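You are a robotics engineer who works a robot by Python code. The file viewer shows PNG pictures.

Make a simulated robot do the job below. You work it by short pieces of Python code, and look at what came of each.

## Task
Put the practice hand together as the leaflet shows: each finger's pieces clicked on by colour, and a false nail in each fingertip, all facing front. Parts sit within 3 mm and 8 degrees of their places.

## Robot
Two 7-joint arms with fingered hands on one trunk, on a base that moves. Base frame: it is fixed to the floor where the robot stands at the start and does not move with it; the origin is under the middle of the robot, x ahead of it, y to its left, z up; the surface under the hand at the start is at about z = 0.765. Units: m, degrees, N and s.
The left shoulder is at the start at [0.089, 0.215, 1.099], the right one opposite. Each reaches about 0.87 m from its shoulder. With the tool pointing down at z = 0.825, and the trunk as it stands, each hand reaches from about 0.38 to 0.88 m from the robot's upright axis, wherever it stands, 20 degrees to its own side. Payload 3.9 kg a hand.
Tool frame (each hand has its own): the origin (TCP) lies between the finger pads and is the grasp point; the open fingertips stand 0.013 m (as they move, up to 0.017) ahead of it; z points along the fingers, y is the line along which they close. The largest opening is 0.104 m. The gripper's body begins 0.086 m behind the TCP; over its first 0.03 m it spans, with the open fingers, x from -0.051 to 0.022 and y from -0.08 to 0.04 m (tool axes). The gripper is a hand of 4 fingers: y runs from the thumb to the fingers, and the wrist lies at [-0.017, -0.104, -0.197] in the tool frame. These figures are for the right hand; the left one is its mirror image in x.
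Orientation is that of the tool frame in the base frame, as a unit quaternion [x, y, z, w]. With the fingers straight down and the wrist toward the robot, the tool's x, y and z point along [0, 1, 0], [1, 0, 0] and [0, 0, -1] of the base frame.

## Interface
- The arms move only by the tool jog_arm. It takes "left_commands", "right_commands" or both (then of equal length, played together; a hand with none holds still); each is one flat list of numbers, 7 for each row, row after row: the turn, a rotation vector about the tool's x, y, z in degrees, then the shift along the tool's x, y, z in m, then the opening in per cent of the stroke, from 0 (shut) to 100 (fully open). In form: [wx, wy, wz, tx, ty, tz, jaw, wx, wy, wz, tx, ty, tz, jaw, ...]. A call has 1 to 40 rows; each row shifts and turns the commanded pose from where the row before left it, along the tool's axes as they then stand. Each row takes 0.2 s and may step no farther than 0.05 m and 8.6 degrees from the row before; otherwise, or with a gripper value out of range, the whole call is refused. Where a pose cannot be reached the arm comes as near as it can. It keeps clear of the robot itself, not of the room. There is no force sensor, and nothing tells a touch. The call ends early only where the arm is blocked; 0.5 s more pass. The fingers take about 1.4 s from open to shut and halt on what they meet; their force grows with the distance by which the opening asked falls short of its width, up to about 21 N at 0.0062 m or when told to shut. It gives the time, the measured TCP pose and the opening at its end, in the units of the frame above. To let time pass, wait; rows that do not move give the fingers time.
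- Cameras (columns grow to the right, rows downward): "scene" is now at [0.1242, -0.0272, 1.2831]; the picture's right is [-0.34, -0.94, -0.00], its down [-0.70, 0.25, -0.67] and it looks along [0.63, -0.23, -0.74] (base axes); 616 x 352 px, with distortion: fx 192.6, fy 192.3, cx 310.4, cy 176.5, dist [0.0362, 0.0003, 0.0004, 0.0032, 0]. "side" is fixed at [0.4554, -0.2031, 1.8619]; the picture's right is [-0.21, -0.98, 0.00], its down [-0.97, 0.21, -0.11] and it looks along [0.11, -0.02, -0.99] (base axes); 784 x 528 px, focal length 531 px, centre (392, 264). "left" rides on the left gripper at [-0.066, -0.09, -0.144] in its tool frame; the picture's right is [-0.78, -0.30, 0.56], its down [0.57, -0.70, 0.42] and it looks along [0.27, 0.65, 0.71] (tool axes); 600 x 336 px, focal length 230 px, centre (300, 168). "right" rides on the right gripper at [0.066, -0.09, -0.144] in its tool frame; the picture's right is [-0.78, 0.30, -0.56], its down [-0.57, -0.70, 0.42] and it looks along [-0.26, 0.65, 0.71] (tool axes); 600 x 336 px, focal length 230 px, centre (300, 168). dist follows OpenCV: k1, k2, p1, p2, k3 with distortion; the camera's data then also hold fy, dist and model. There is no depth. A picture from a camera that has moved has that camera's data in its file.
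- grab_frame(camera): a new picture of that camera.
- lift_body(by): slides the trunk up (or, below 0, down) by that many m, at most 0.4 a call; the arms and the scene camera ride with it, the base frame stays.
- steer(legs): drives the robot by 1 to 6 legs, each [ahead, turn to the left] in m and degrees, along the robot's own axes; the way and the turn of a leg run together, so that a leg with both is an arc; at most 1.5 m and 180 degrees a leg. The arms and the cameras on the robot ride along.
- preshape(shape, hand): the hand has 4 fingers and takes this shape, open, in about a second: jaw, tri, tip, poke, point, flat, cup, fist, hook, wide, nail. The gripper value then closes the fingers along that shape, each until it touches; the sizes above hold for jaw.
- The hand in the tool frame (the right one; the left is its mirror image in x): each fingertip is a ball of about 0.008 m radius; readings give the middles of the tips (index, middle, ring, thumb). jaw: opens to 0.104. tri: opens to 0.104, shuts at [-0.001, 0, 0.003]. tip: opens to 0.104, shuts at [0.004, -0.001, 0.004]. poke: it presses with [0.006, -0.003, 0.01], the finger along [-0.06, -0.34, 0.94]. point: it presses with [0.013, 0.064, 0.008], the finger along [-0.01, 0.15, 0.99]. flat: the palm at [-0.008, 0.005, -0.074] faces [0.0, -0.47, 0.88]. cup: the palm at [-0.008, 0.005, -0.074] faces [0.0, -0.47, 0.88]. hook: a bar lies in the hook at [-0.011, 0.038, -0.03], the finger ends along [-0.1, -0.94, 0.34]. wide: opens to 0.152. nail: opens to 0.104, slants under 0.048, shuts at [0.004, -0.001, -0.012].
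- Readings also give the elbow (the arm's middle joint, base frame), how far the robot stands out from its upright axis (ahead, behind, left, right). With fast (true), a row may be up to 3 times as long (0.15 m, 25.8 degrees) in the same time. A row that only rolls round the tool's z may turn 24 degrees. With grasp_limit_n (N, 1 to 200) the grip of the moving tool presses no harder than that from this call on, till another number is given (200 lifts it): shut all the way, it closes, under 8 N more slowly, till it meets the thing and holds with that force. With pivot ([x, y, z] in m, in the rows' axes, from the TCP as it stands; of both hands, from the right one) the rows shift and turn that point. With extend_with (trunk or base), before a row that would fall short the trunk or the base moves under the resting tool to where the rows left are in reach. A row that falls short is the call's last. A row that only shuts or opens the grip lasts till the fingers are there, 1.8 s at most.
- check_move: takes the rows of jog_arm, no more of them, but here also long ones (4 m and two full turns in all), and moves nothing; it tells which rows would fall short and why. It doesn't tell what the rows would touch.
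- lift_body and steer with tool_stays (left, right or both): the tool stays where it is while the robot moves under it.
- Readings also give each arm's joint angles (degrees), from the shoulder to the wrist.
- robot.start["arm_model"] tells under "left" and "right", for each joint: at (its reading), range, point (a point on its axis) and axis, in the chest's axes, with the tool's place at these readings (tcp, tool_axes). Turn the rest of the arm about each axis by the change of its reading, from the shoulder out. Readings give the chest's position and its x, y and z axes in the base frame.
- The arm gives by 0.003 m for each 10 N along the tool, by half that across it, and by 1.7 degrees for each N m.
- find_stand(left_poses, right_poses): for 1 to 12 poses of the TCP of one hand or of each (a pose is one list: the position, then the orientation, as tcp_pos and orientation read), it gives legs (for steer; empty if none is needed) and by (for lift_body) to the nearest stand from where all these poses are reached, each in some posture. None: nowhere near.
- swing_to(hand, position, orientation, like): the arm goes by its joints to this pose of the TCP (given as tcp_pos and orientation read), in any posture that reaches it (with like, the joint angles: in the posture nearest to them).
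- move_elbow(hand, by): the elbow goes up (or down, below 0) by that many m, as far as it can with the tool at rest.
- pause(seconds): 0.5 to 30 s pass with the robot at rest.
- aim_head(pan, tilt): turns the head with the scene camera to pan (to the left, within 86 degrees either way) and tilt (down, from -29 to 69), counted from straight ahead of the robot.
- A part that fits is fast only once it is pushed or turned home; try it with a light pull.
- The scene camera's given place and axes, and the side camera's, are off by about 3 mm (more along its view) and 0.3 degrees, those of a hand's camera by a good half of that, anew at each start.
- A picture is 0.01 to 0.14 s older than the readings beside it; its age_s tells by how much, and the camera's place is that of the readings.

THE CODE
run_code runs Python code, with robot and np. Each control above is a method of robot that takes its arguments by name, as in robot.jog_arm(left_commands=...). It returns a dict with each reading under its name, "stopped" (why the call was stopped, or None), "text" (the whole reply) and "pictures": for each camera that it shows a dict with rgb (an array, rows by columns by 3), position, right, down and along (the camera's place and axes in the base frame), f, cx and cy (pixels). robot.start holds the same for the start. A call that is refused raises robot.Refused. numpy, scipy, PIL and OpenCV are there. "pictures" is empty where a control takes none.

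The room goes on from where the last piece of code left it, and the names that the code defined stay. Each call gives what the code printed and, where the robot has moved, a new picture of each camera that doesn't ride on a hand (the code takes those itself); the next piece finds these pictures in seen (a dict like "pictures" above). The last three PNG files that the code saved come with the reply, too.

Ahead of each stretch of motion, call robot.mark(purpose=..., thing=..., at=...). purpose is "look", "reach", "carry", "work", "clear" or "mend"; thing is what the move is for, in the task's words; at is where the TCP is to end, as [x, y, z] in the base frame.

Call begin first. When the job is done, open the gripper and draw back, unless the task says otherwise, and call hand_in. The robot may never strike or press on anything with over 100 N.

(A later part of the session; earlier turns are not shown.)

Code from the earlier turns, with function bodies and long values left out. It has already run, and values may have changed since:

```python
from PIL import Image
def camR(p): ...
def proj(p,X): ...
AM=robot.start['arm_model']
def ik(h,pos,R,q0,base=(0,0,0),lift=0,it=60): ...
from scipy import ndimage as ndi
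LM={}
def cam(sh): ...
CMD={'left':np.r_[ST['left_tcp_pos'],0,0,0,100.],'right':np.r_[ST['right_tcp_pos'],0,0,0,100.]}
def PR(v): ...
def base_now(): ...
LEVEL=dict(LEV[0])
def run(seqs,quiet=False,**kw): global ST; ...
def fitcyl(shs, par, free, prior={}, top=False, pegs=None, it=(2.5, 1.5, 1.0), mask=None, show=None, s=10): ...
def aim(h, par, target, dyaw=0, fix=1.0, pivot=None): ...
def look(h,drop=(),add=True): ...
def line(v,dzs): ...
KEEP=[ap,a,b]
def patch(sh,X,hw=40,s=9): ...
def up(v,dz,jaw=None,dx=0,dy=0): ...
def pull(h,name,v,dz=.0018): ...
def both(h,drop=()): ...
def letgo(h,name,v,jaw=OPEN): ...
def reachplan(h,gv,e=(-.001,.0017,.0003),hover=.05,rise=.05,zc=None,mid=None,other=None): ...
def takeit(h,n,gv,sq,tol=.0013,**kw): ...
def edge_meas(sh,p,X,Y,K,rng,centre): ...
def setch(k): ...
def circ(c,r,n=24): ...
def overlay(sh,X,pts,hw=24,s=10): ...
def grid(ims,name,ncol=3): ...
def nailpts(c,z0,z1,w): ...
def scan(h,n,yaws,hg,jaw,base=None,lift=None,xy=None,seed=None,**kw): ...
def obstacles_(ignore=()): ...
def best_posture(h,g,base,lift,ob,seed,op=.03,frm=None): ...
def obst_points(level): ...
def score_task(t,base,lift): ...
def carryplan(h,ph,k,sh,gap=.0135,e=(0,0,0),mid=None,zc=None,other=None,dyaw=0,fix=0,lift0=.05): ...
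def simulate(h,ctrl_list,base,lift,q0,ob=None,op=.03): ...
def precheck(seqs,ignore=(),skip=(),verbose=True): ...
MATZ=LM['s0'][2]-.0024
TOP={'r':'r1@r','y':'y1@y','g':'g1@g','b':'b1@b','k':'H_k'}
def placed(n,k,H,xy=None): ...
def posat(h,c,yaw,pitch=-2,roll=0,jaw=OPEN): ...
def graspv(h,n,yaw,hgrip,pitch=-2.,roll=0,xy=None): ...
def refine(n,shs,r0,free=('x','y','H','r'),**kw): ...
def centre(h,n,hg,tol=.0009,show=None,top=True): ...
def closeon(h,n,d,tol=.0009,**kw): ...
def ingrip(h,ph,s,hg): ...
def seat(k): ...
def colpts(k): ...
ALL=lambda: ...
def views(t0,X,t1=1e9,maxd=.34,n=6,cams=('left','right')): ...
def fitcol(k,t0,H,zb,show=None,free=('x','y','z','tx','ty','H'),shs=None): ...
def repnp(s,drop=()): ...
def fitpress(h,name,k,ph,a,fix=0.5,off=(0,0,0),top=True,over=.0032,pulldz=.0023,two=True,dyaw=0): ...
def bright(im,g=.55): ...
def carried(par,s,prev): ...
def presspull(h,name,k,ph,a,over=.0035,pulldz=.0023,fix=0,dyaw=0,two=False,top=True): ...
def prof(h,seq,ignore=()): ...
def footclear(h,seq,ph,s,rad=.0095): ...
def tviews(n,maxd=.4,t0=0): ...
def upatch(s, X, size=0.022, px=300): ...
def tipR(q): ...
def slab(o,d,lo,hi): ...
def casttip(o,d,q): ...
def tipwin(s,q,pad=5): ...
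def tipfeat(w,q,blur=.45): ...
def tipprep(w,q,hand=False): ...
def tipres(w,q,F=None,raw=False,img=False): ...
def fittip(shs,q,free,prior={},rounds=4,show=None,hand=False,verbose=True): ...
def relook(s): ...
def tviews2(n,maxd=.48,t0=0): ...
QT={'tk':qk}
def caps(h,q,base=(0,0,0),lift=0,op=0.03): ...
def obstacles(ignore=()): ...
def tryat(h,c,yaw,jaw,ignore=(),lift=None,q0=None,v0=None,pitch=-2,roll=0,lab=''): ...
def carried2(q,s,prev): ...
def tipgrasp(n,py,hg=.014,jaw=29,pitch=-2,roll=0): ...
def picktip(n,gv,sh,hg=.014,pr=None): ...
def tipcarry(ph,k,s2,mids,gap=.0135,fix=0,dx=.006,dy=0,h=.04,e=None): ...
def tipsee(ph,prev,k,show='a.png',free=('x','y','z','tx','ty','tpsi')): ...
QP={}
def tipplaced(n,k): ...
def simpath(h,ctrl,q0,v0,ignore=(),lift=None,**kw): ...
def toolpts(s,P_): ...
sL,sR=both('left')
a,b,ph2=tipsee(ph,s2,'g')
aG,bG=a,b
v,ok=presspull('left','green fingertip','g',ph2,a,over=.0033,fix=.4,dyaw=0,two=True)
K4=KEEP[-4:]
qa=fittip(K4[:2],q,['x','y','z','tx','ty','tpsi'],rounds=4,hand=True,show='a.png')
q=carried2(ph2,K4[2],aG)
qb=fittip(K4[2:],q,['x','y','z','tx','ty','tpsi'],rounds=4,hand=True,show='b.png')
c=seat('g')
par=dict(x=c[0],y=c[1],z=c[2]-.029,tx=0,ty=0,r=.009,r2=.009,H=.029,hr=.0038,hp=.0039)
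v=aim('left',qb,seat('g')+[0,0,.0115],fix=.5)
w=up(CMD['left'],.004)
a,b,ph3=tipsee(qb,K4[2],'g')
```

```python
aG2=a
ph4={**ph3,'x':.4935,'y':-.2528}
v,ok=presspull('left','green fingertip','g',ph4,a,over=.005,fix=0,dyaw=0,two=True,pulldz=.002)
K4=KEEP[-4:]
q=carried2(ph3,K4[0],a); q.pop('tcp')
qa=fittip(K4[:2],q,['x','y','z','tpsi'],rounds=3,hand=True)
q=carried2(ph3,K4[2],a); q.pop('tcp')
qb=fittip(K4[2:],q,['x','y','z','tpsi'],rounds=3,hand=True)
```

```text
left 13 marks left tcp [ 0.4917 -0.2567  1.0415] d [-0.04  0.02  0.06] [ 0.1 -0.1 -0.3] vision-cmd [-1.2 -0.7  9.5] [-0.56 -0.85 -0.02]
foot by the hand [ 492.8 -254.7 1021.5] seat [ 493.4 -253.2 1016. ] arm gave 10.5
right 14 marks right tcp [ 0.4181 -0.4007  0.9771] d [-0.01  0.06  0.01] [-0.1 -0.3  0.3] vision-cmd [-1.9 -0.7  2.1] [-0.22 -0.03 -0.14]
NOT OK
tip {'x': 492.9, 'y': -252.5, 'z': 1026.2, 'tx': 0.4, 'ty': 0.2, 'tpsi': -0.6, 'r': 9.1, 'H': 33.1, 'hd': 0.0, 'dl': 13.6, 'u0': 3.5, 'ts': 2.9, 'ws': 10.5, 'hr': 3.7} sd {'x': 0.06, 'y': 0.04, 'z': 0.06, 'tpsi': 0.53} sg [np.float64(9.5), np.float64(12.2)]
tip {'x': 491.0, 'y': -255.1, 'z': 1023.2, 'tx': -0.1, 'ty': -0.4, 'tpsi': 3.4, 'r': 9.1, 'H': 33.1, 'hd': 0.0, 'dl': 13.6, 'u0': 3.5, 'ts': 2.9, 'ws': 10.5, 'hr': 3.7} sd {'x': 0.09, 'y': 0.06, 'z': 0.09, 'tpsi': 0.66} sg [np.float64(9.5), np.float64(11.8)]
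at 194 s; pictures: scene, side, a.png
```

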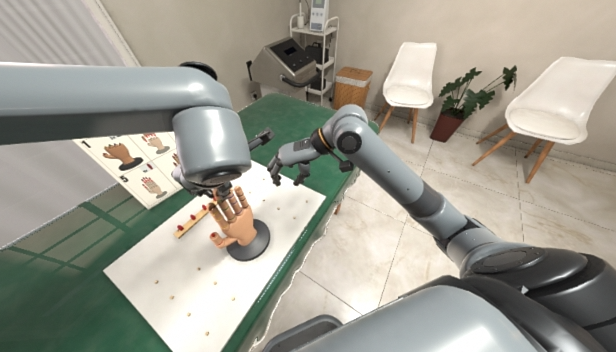

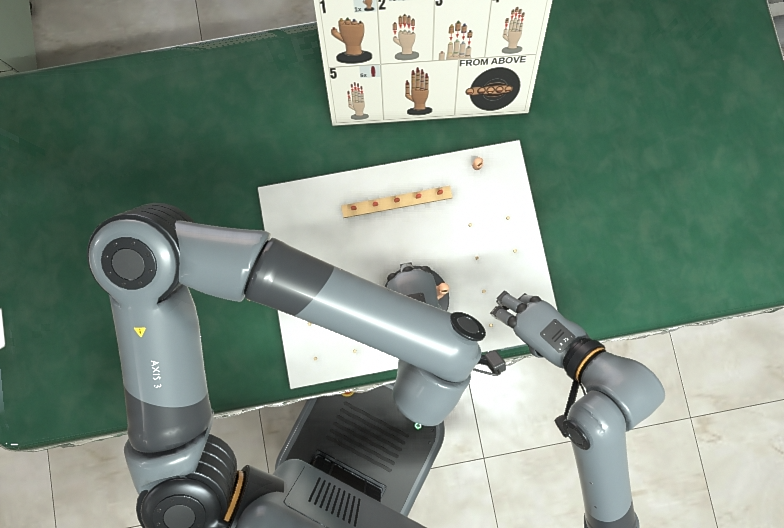

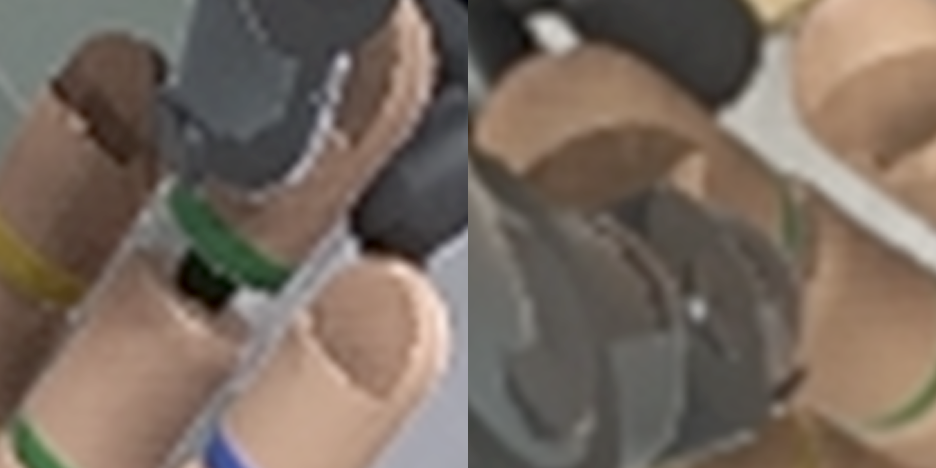

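```python
aS,bS=K4[2],K4[3]
v=up(CMD['left'],.0158)
robot.mark(purpose='mend',thing='green fingertip: lift it off the peg',at=[float(x) for x in v[:3]])
run({'left':np.array([up(CMD['left'],.008),v])},quiet=True)
a,b,ph5=tipsee({**qb,'tcp':aS['t']},aS,'g')
setch('g'); c=seat('g'); par=dict(x=c[0],y=c[1],z=c[2]-.0285,tx=0,ty=0,r=.009,r2=.009,H=.0285,hr=.0038,hp=.0039)
for pair in ([aS,bS],[a,b]): qq=fitcyl(pair,par,['x','y','z','tx','ty'],top=True,it=(2,1.5,1,1))
Image.fromarray(bright(np.vstack([np.hstack([patch(x,seat('g')+[0,0,.008],26,10) for x in pr]) for pr in ((aG2,aS,a),(K4[1],bS,b))]),.7)).save('c.png')
for k_ in (aG2,aS,a): print(k_['st']['left_fingertips'],k_['cmd']['left'].round(4),k_['t'].round(4),k_['st']['left_tcp_pos'],k_['st']['chest position'],k_['st']['left_joint angles'])
```

```text
left 13 marks left tcp [ 0.492  -0.255   1.0472] d [-0.04 -0.05 -0.03] [-1.  -0.3  0.2] vision-cmd [-0.8  1.1 -0.6] [-0.12 -0.27 -0.13]
right 14 marks right tcp [ 0.4193 -0.4012  0.9774] d [-0.01  0.08 -0.03] [-0.5  1.1  0. ] vision-cmd [-0.7 -1.2  2.4] [-0.22  0.11 -0.16]
pred [ 491.2 -253.2 1029.     0.3    0.2    3.3]
tip {'x': 491.8, 'y': -252.4, 'z': 1028.6, 'tx': 2.3, 'ty': -0.8, 'tpsi': 1.2, 'r': 9.1, 'H': 33.1, 'hd': 0.0, 'dl': 13.6, 'u0': 3.5, 'ts': 2.9, 'ws': 10.5, 'hr': 3.7} sd {'x': 0.11, 'y': 0.07, 'z': 0.07, 'tx': 0.21, 'ty': 0.26, 'tpsi': 0.58} sg [np.float64(9.2), np.float64(11.5)]
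in tool [ 2.1 -0.7  4.5]
seat [ 493.4 -253.2 1016. ]
fit {'x': 493.86, 'y': -252.85, 'z': 987.29, 'tx': 2.0, 'ty': -1.0, 'r': 9.0, 'r2': 9.0, 'H': 28.5, 'hr': 3.8, 'hp': 3.9} sd {'x': 0.14, 'y': 0.12, 'z': 0.15, 'tx': 0.57, 'ty': 0.81} n [47, 69]
fit {'x': 493.55, 'y': -252.86, 'z': 987.36, 'tx': 1.1, 'ty': 0.0, 'r': 9.0, 'r2': 9.0, 'H': 28.5, 'hr': 3.8, 'hp': 3.9} sd {'x': 0.13, 'y': 0.12, 'z': 0.12, 'tx': 0.37, 'ty': 0.44} n [63, 69]
[[-0.0078, 0.0097, 0.0046], [0.0107, 0.011, 0.0028], [0.03, -0.0053, -0.0635], [0.0003, -0.0137, 0.0024]] [ 0.4929 -0.2556  1.0471 -0.7188 -2.8672 -0.9359  0.    ] [ 0.4925 -0.255   1.0461] [0.4939, -0.2554, 1.047] [0.1123, -0.0391, 1.1718] [105.2, 57.7, -82.0, 122.6, -103.0, 102.7, -58.1]
[[-0.0078, 0.0097, 0.0046], [0.0107, 0.0105, 0.0021], [0.03, -0.0053, -0.0635], [-0.0013, -0.0134, 0.0027]] [ 0.4928 -0.256   1.0319 -0.7188 -2.8672 -0.9359  0.    ] [ 0.4917 -0.2567  1.0415] [0.4931, -0.2573, 1.0408] [0.1099, -0.0382, 1.1737] [104.8, 56.7, -82.4, 122.5, -104.2, 102.7, -57.0]
[[-0.0078, 0.0097, 0.0046], [0.0111, 0.0111, 0.0033], [0.03, -0.0053, -0.0635], [0.0002, -0.0135, 0.0016]] [ 0.4928 -0.256   1.0477 -0.7188 -2.8672 -0.9359  0.    ] [ 0.492  -0.255   1.0472] [0.4934, -0.2538, 1.0464] [0.1114, -0.0401, 1.1738] [105.3, 57.6, -81.7, 122.5, -102.9, 103.0, -58.1]
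at 195 s; pictures: scene, side, a.png, c.png
```

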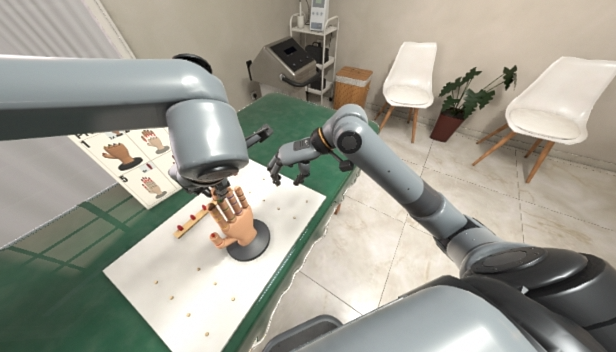

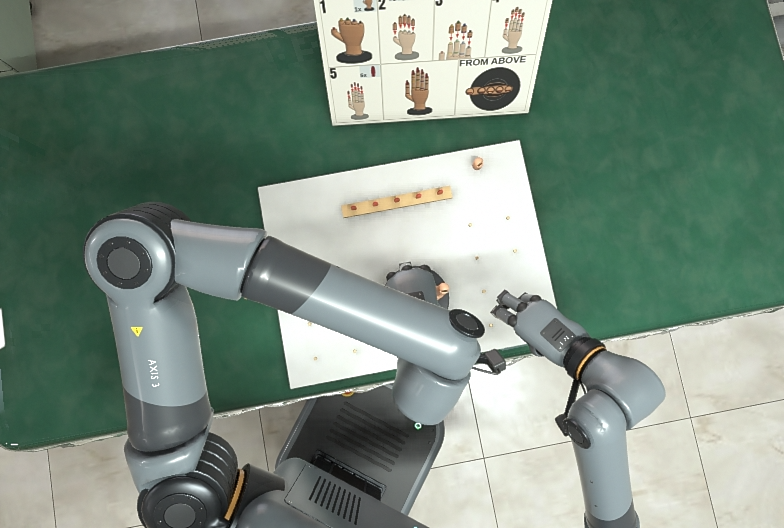

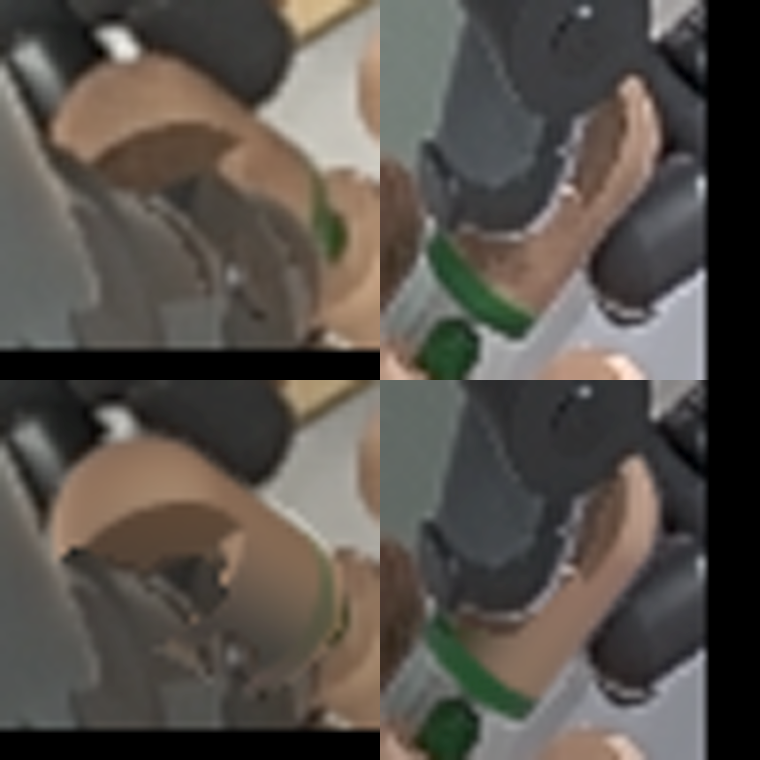

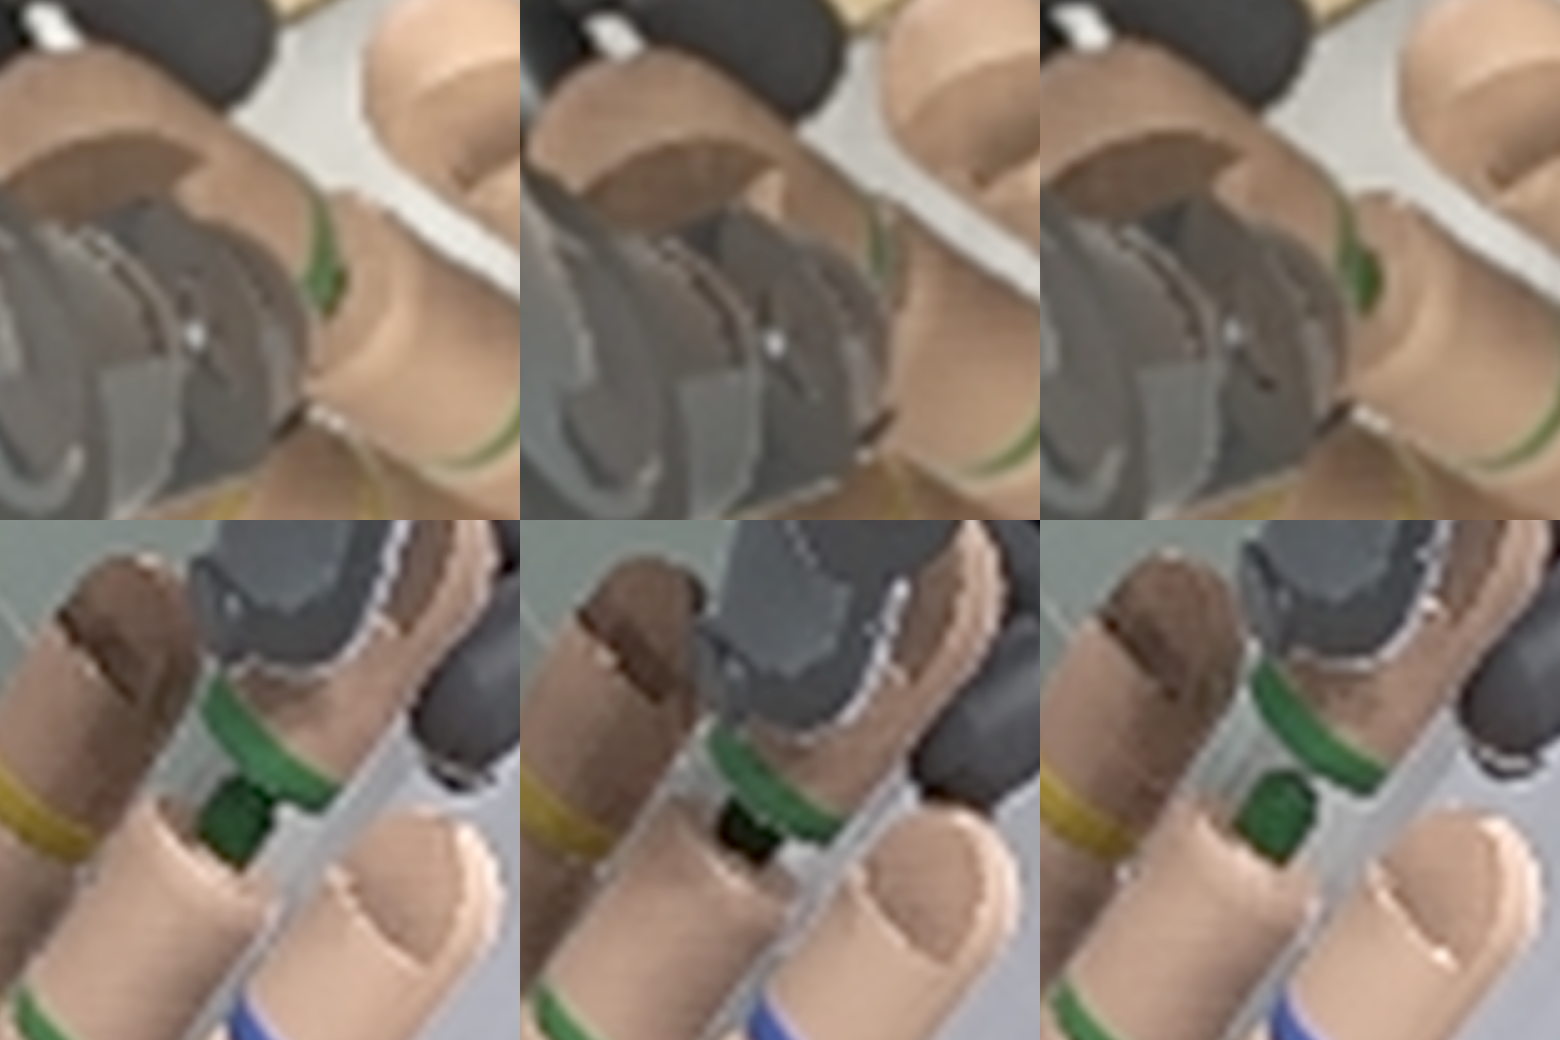

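```python
_tipwin=tipwin
def tipwin(s,q,pad=5):
    w=_tipwin(s,q,pad); w['cam']=s['cam']; return w
def tipprep(w,q,hand=False):
    F=tipfeat(w,q); cov=1-F[...,0]; out=~ndi.binary_dilation(cov>.3,iterations=1); I=w['img']
    wt=ndi.gaussian_filter(out*1.,1.1)+1e-3*ndi.gaussian_filter(out*1.,4)+1e-12
    w['bg']=np.stack([(ndi.gaussian_filter(I[...,c]*out,1.1)+1e-3*ndi.gaussian_filter(I[...,c]*out,4))/wt for c in range(3)],-1)
    m=ndi.binary_dilation(cov>.3,iterations=1)
    if hand:
        th=.27 if w['cam']=='left' else .14; sat=(I.max(-1)-I.min(-1))/(I.max(-1)+1)
        grey=((I[...,0]-I[...,2])<th*I[...,0]+2)&(I.mean(-1)<140)&(cov>.85)&((F[...,11]<.15)|((sat<.2)&(I.mean(-1)>60)))
        grey=ndi.binary_opening(grey,np.ones((2,2))); grey=ndi.binary_closing(grey,np.ones((3,3)))|grey; m&=~ndi.binary_dilation(grey,iterations=2)
    w['m']=m; w['w']=np.ones(m.sum())
    for _ in range(3):
        r=tipres(w,q,F,raw=True); e=np.linalg.norm(r,axis=1); sg=max(np.median(e),3); w['w']=1/np.sqrt(1+(e/(2.5*sg))**2); w['sg']=sg
KL=[k_ for k_ in KEEP if k_['st']['clock']>189]; print([(k_['cam'][0],k_['st']['clock']) for k_ in KL])
outs=[]
for i in range(0,len(KL),2):
    x,y=KL[i:i+2]; q=carried2(ph3,x,aG2); q.pop('tcp')
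    if i>=8: q['z']+=.0014
    q=fittip([x,y],q,['x','y','z','tx','ty','tpsi'],rounds=4,hand=True,show='t.png',verbose=False); outs.append(np.array(Image.open('t.png')))
    g_=fitcyl([x,y],par,['x','y','z'],top=True,it=(1.5,1))
    print('  ',x['st']['clock'],'piece',np.round([q['x']*1e3,q['y']*1e3,q['z']*1e3,*np.degrees([q['tx'],q['ty'],q['tpsi']])],1),'tcp',(x['t']*1e3).round(1),'cmd',(x['cmd']['left'][:3]*1e3).round(1))
ph5={**q,'tcp':a['t']}
Image.fromarray(np.vstack([np.hstack(outs[:3]),np.hstack(outs[3:6])])).resize((1710,1140)).save('a.png')
```

```text
[('l', 189.8), ('r', 189.8), ('l', 191.3), ('r', 191.3), ('l', 192.0), ('r', 192.0), ('l', 192.7), ('r', 192.7), ('l', 194.1), ('r', 194.1), ('l', 195.0), ('r', 195.0)]
fit {'x': 493.33, 'y': -253.15, 'z': 987.48, 'tx': 0.0, 'ty': 0.0, 'r': 9.0, 'r2': 9.0, 'H': 28.5, 'hr': 3.8, 'hp': 3.9} sd {'x': 0.11, 'y': 0.09, 'z': 0.11} n [60, 70]
   189.8 piece [ 492.4 -251.6 1026.9    1.2    1.2   -0.1] tcp [ 492.5 -254.3 1046.5] cmd [ 493.5 -255.1 1048. ]
fit {'x': 493.8, 'y': -253.23, 'z': 987.07, 'tx': 0.0, 'ty': 0.0, 'r': 9.0, 'r2': 9.0, 'H': 28.5, 'hr': 3.8, 'hp': 3.9} sd {'x': 0.13, 'y': 0.09, 'z': 0.14} n [44, 51]
   191.3 piece [ 494.4 -253.1 1016.3    0.9    0.1   -0.4] tcp [ 493.8 -256.  1036.1] cmd [ 494.4 -256.5 1033.7]
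fit {'x': 493.98, 'y': -253.36, 'z': 987.09, 'tx': 0.0, 'ty': 0.0, 'r': 9.0, 'r2': 9.0, 'H': 28.5, 'hr': 3.8, 'hp': 3.9} sd {'x': 0.11, 'y': 0.09, 'z': 0.12} n [54, 64]
   192.0 piece [ 494.6 -254.  1020.5    0.6    0.9    0.3] tcp [ 494.5 -256.7 1040.4] cmd [ 494.4 -256.5 1040.1]
fit {'x': 493.58, 'y': -253.34, 'z': 987.01, 'tx': 0.0, 'ty': 0.0, 'r': 9.0, 'r2': 9.0, 'H': 28.5, 'hr': 3.8, 'hp': 3.9} sd {'x': 0.11, 'y': 0.08, 'z': 0.11} n [58, 68]
   192.7 piece [ 493.  -252.5 1026.1    0.3   -0.1    0. ] tcp [ 492.5 -255.  1046.1] cmd [ 492.9 -255.6 1047.1]
fit {'x': 494.01, 'y': -253.09, 'z': 986.98, 'tx': 0.0, 'ty': 0.0, 'r': 9.0, 'r2': 9.0, 'H': 28.5, 'hr': 3.8, 'hp': 3.9} sd {'x': 0.11, 'y': 0.09, 'z': 0.11} n [48, 70]
   194.1 piece [ 491.7 -254.1 1023.3    2.3   -1.4    3. ] tcp [ 491.7 -256.7 1041.5] cmd [ 492.8 -256.  1031.9]
fit {'x': 493.55, 'y': -253.1, 'z': 987.31, 'tx': 0.0, 'ty': 0.0, 'r': 9.0, 'r2': 9.0, 'H': 28.5, 'hr': 3.8, 'hp': 3.9} sd {'x': 0.11, 'y': 0.08, 'z': 0.11} n [57, 70]
   195.0 piece [ 492.9 -251.9 1028.6    3.5   -3.     1.5] tcp [ 492.  -255.  1047.2] cmd [ 492.8 -256.  1047.7]
at 195 s; pictures: t.png, a.png
```

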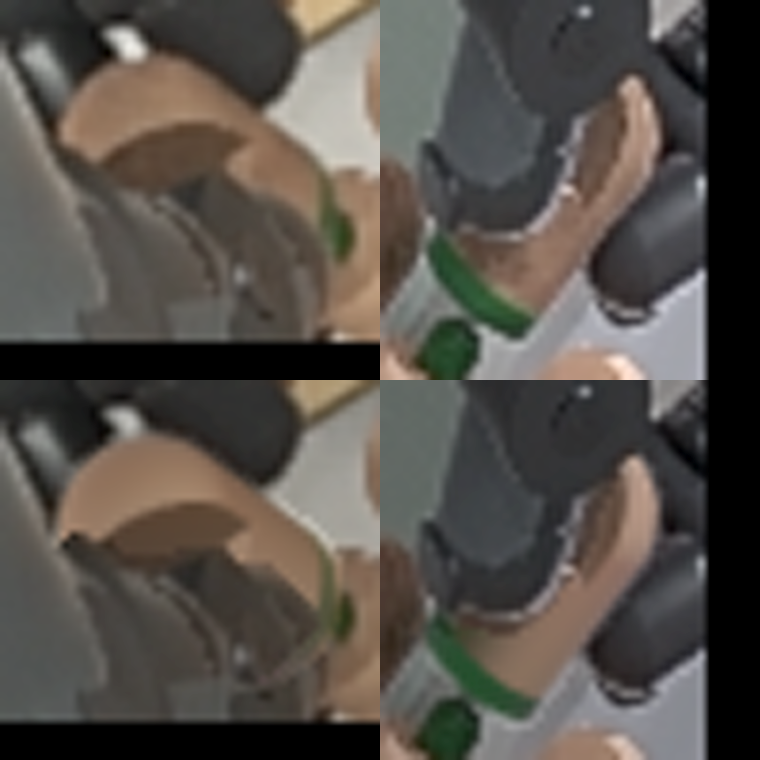

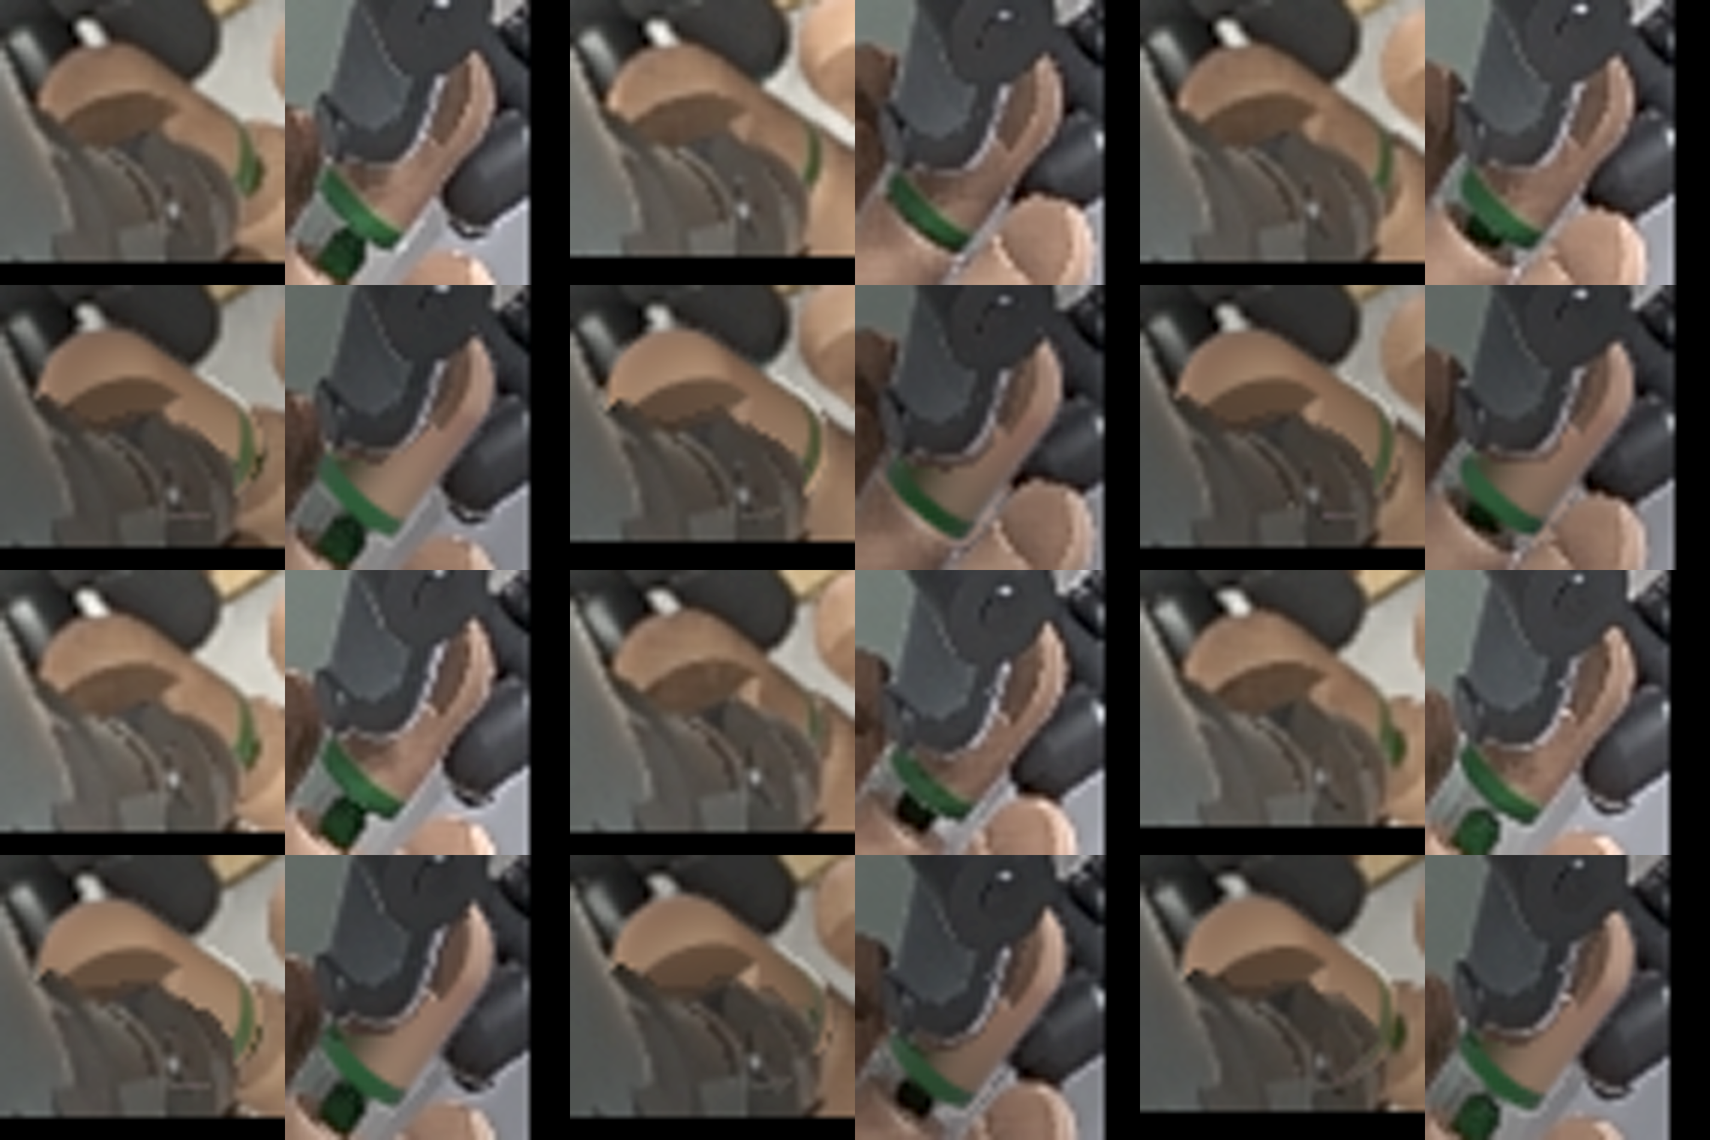

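```python
LM[TOP['g']][:2]=[.4938,-.2532]
ph5={**ph5,'x':.4924,'y':-.25215,'tx':np.radians(2.9),'ty':np.radians(-1.9)}
v=aim('left',ph5,seat('g')+[.0002,0,.0095],fix=.9,dyaw=-1.5); print((v-CMD['left']).round(4))
robot.mark(purpose='mend',thing='green fingertip: centre it over the peg',at=[float(x) for x in v[:3]])
run({'left':np.array([(CMD['left']+v)/2,v])},quiet=True)
a_prev=a; a,b,ph6=tipsee(ph5,a_prev,'g'); g_=fitcyl([a,b],par,['x','y','z'],top=True,it=(1.5,1))
```

```text
[ 0.0021 -0.0002 -0.003  -1.434   1.6798 -2.6305  0.    ]
left 13 marks left tcp [ 0.4944 -0.2553  1.0448] d [-0.03 -0.02  0.03] [-0.4  1.2 -0.2] vision-cmd [-0.5  1.   0.1] [-0.06 -0.3  -0.04]
right 15 marks right tcp [ 0.4196 -0.4013  0.9772] d [-0.03  0.08 -0.03] [-0.4  1.1 -0.2] vision-cmd [-0.4 -1.3  2.2] [-0.23  0.15 -0.16]
pred [ 494.3 -253.3 1026.1    0.4   -0.2    0.1]
tip {'x': 494.5, 'y': -253.2, 'z': 1026.0, 'tx': 0.4, 'ty': -0.4, 'tpsi': 0.0, 'r': 9.1, 'H': 33.1, 'hd': 0.0, 'dl': 13.6, 'u0': 3.5, 'ts': 2.9, 'ws': 10.5, 'hr': 3.7} sd {'x': 0.06, 'y': 0.04, 'z': 0.06, 'tx': 0.15, 'ty': 0.15, 'tpsi': 0.39} sg [np.float64(6.0), np.float64(12.1)]
in tool [ 2.3 -0.3  4.6]
seat [ 493.8 -253.2 1016. ]
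fit {'x': 493.43, 'y': -253.52, 'z': 987.54, 'tx': 0.0, 'ty': 0.0, 'r': 9.0, 'r2': 9.0, 'H': 28.5, 'hr': 3.8, 'hp': 3.9} sd {'x': 0.1, 'y': 0.08, 'z': 0.1} n [57, 71]
at 196 s; pictures: scene, side, a.png
```

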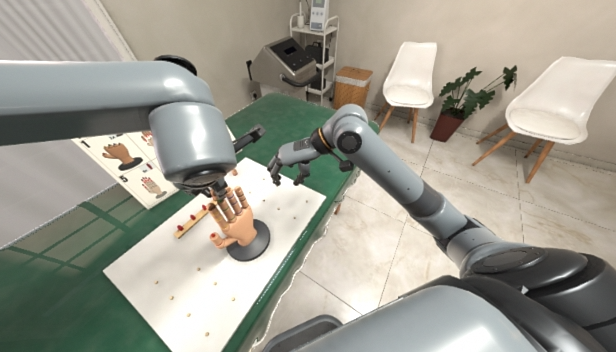

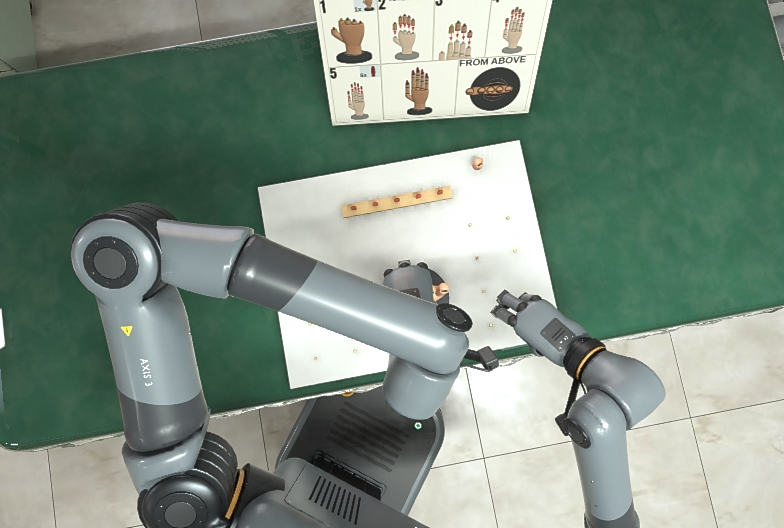

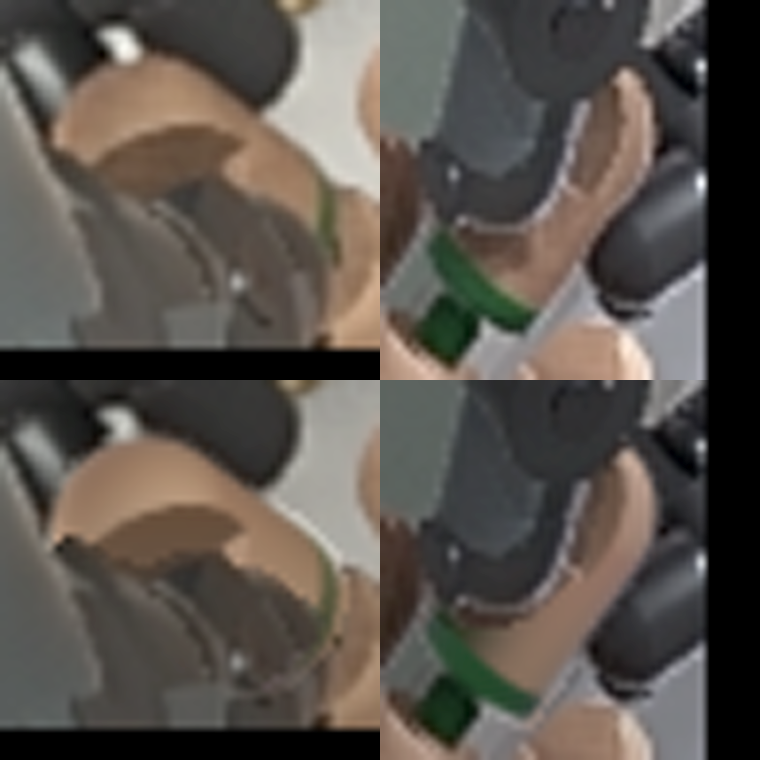

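```python
def enter(name,ph,a,target,dzs,drop=(),tol=.0016):
    # slide part way on; returns the new shot and whether the hand followed
    v=aim('left',ph,target,fix=0); v[3]=CMD['left'][3]; e0=a['t'][2]-CMD['left'][2]
    robot.mark(purpose='work',thing=name+': press home',at=[float(x) for x in v[:3]])
    run({'left':line(v,dzs)},quiet=True); s=look('left',drop,add=False); KEEP.append(s); give=s['t'][2]-CMD['left'][2]-e0
    print('entered: arm gave',round(give*1e3,1)); return s,v,give<tol
def finish(name,v,a,dzs,pulldz=.0022,drop=()):
    e0=a['t'][2]-CMD['left'][2]; run({'left':line(v,dzs)},quiet=True); a2,b2=both('left',drop); give=a2['t'][2]-CMD['left'][2]-e0; print('pressed: arm gave',round(give*1e3,1))
    v2=up(CMD['left'],give+.0003); pull('left',name,v2,pulldz); a3,b3=both('left',drop)
    lag=a3['t'][2]-a2['t'][2]; back=e0-(a3['t'][2]-CMD['left'][2]); ok=lag<.0016 and back>.0009
    print('under the pull mm: hand rose',round(lag*1e3,2),'arm held back',round(back*1e3,2),'OK' if ok else 'NOT OK'); return v2,ok,(a2,b2,a3,b3)
s,v,free=enter('green fingertip',ph6,a,[.4941,-.2532,1.016],[.0075,.004],[TOP['g']])
if free:
    v,ok,K4=finish('green fingertip',v,s,[.001,-.002,-.0042],drop=[TOP['g']])
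    for x,y in (K4[:2],K4[2:]):
        q=carried2(ph6,x,a); q.pop('tcp'); q=fittip([x,y],q,['x','y','z','tpsi'],rounds=3,hand=True)
    Image.fromarray(bright(np.hstack([patch(x,seat('g')+[0,0,.008],26,9) for x in (K4[1],K4[3],K4[2])]),.75)).save('a.png')
```

```text
left 13 marks left tcp [ 0.4943 -0.2557  1.0395] d [-0.01  0.08 -0.01] [0.3 0.3 0.5] vision-cmd [-0.3  0.6  0.7] [-0.06 -0.27 -0.1 ]
entered: arm gave 0.7
left 13 marks left tcp [ 0.494  -0.2553  1.0347] d [0.02 0.06 0.04] [ 0.4 -0.2 -1.1] vision-cmd [-0.5  1.   4.1] [-0.24 -0.39 -0.07]
right 14 marks right tcp [ 0.4189 -0.4008  0.9774] d [-0.02  0.08 -0.01] [-0.5  1.1  0. ] vision-cmd [-1.1 -0.8  2.4] [-0.25  0.1  -0.16]
pressed: arm gave 3.4
left 13 marks left tcp [ 0.4941 -0.2553  1.0353] d [-0.04 -0.    0.  ] [ 0.2  0.7 -0.4] vision-cmd [-0.5  1.  -1.2] [-0.04 -0.17 -0.14]
right 15 marks right tcp [ 0.4195 -0.4015  0.977 ] d [-0.03  0.07 -0.03] [-0.3  1.   0. ] vision-cmd [-0.5 -1.5  2. ] [-0.2   0.16 -0.16]
under the pull mm: hand rose 0.6 arm held back 1.9 OK
tip {'x': 494.4, 'y': -253.1, 'z': 1016.0, 'tx': 0.3, 'ty': -0.5, 'tpsi': 0.0, 'r': 9.1, 'H': 33.1, 'hd': 0.0, 'dl': 13.6, 'u0': 3.5, 'ts': 2.9, 'ws': 10.5, 'hr': 3.7} sd {'x': 0.05, 'y': 0.03, 'z': 0.05, 'tpsi': 0.43} sg [np.float64(6.3), np.float64(12.6)]
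tip {'x': 494.3, 'y': -253.0, 'z': 1016.3, 'tx': 0.5, 'ty': -0.3, 'tpsi': 0.3, 'r': 9.1, 'H': 33.1, 'hd': 0.0, 'dl': 13.6, 'u0': 3.5, 'ts': 2.9, 'ws': 10.5, 'hr': 3.7} sd {'x': 0.05, 'y': 0.03, 'z': 0.05, 'tpsi': 0.37} sg [np.float64(5.4), np.float64(10.5)]
at 198 s; pictures: scene, side, a.png
```

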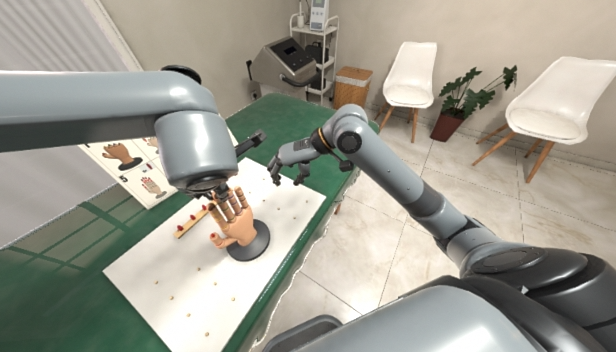

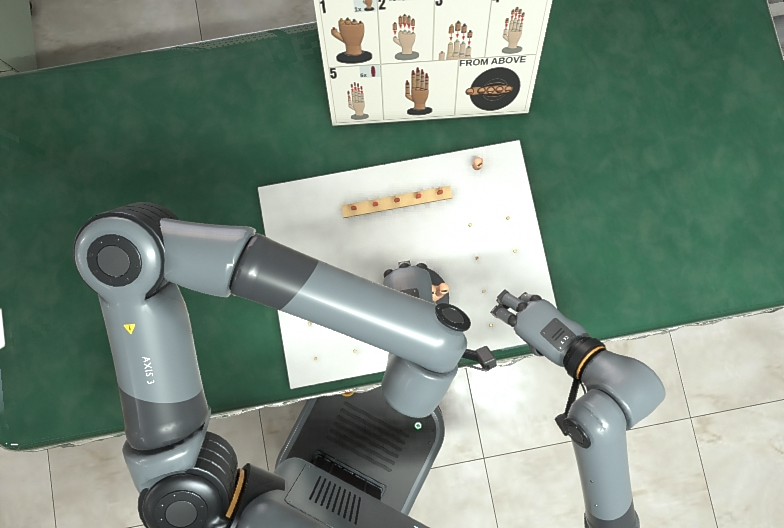

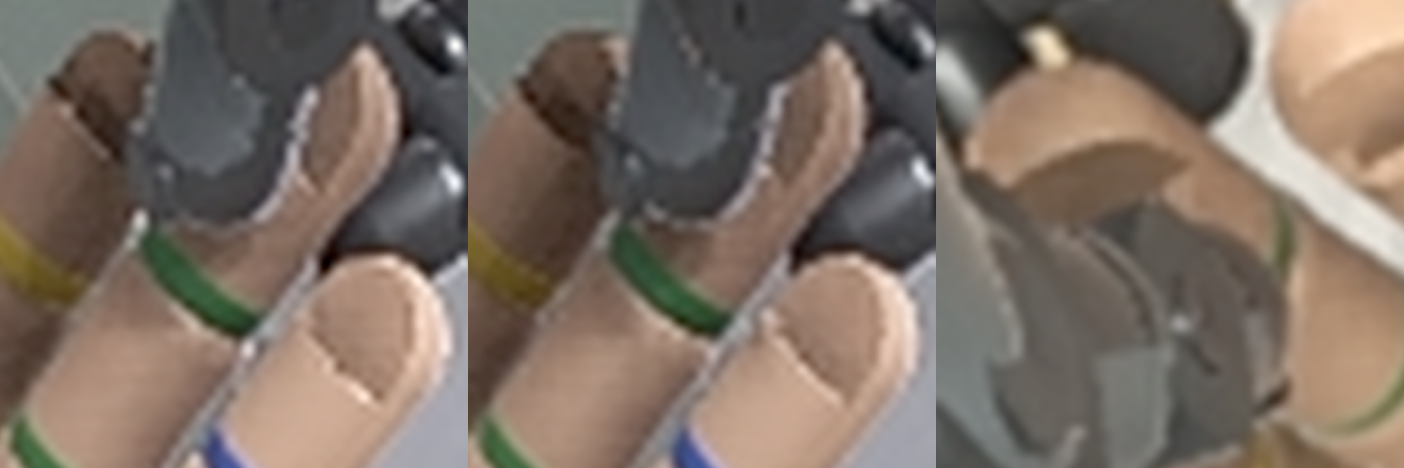

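```python
letgo('left','green fingertip',v,31); tipplaced('tg','g'); LEVEL['g']+=.0006
def ikm(h,v,base,lift,seeds):
    best=None
    for q0 in seeds:
        q,e=ik(h,*PR(v),q0,base,lift,80); rg=np.array(AM[h]['range']); m=np.minimum(q-rg[:,0],rg[:,1]-q); sc=m.min()-e*2000
        if best is None or sc>best[0]: best=(sc,q,e,m.argmin()+1)
    return best
base,lift=base_now(); print(base,lift)
q=QT['tr']
for dh,dl in ((0,0),(0,-.1),(0,-.05),(0,.05),(-6,0),(-10,0),(-6,-.05),(-10,.05),(-14,.05),(-14,.1)):
    b_=(base[0],base[1],base[2]+dh); o=[]
    for py,roll in ((-10,0),(-10,-6),(-16,0)):
        g=posat('left',[q['x'],q['y'],MATZ+.014],32+py,-2,roll); p_=posat('left',seat('r')+[0,0,.014],py,-2,roll); p2=up(p_,.09,dx=.02)
        r1=ikm('left',g,b_,lift+dl,[[87,20,-92,40,-113,72,-90]]); r2=ikm('left',p_,b_,lift+dl,[[105,62,-88,130,-108,98,-62]]); r3=ikm('left',p2,b_,lift+dl,[r2[1]])
        o.append(f'py{py} r{roll}: pick {r1[0]:.0f}j{r1[3]} place {r2[0]:.0f}j{r2[3]} over {r3[0]:.0f}j{r3[3]}')
    print(dh,dl,' | '.join(o))
```

```text
(0.1119, -0.04, np.float64(-39.23699728426156)) 0.09960000000000013
0 0 py-10 r0: pick -55j5 place 7j4 over 9j4 | py-10 r-6: pick -54j5 place 3j4 over 6j4 | py-16 r0: pick -27j4 place 5j4 over 7j4
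0 -0.1 py-10 r0: pick -5j5 place 8j4 over 15j6 | py-10 r-6: pick 23j4 place 5j4 over 13j4 | py-16 r0: pick 13j4 place 6j4 over 14j4
0 -0.05 py-10 r0: pick -22j4 place 7j4 over 12j4 | py-10 r-6: pick 11j4 place 3j4 over 8j4 | py-16 r0: pick -3j5 place 5j4 over 10j4
0 0.05 py-10 r0: pick -79j5 place 9j4 over 8j4 | py-10 r-6: pick -49j5 place 6j4 over 4j4 | py-16 r0: pick -69j4 place 7j4 over 6j4
-6 0 py-10 r0: pick -4j5 place 3j4 over 5j4 | py-10 r-6: pick 23j4 place -2j3 over 3j3 | py-16 r0: pick 14j4 place 3j4 over 3j3
-10 0 py-10 r0: pick 20j4 place -0j3 over 3j3 | py-10 r-6: pick 34j4 place -29j3 over -22j3 | py-16 r0: pick 29j4 place -16j3 over -8j3
-6 -0.05 py-10 r0: pick 18j4 place 3j4 over 8j4 | py-10 r-6: pick 33j4 place -12j3 over 3j1 | py-16 r0: pick 27j4 place 2j3 over 3j1
-10 0.05 py-10 r0: pick -7j5 place 3j4 over -1j3 | py-10 r-6: pick 20j4 place -5j3 over -28j3 | py-16 r0: pick 10j4 place 3j4 over -15j3
-14 0.05 py-10 r0: pick 17j4 place -2j3 over -26j3 | py-10 r-6: pick 32j4 place -31j3 over -54j3 | py-16 r0: pick 27j4 place -19j3 over -41j3
-14 0.1 py-10 r0: pick -161j5 place 3j4 over -17j3 | py-10 r-6: pick 10j4 place 3j4 over -46j3 | py-16 r0: pick -1j5 place 3j4 over -32j3
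at 199 s; pictures: scene, side
```

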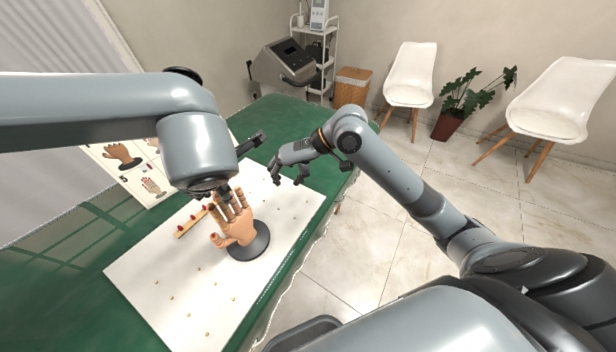

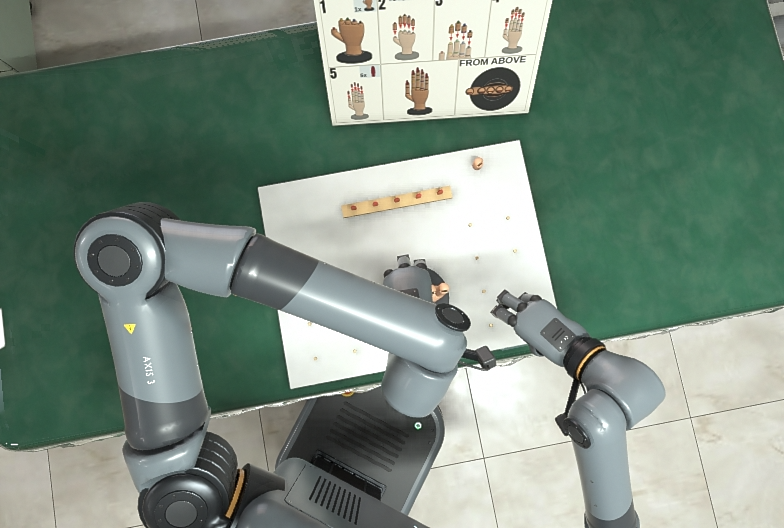

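```python
def nviews(n,maxd=.26):
    X=LM[n]; out=[]
    for s in ALL():
        p=cam(s); c=camR(p)@(X-p['position'])
        if c[2]<.05 or np.linalg.norm(c)>maxd: continue
        uv=proj(p,X)[0]
        if not(12<uv[0]<588 and 12<uv[1]<324) or n not in s.get('obs',{}): continue
        if any(np.linalg.norm(p['position']-cam(o[1])['position'])<.01 for o in out): continue
        out.append((c[2],s))
    out.sort(key=lambda x:x[0]); return [s for _,s in out]
ims=[]
for n in ['n0','n1','n2','n3','n4']:
    vs=nviews(n)[:5]; ims+=[upatch(s,LM[n],.019,340) for s in vs]+[np.zeros((340,340,3),np.uint8)]*(5-len(vs))
grid(ims,'a.png',5)
```

```text
at 199 s; pictures: a.png
```

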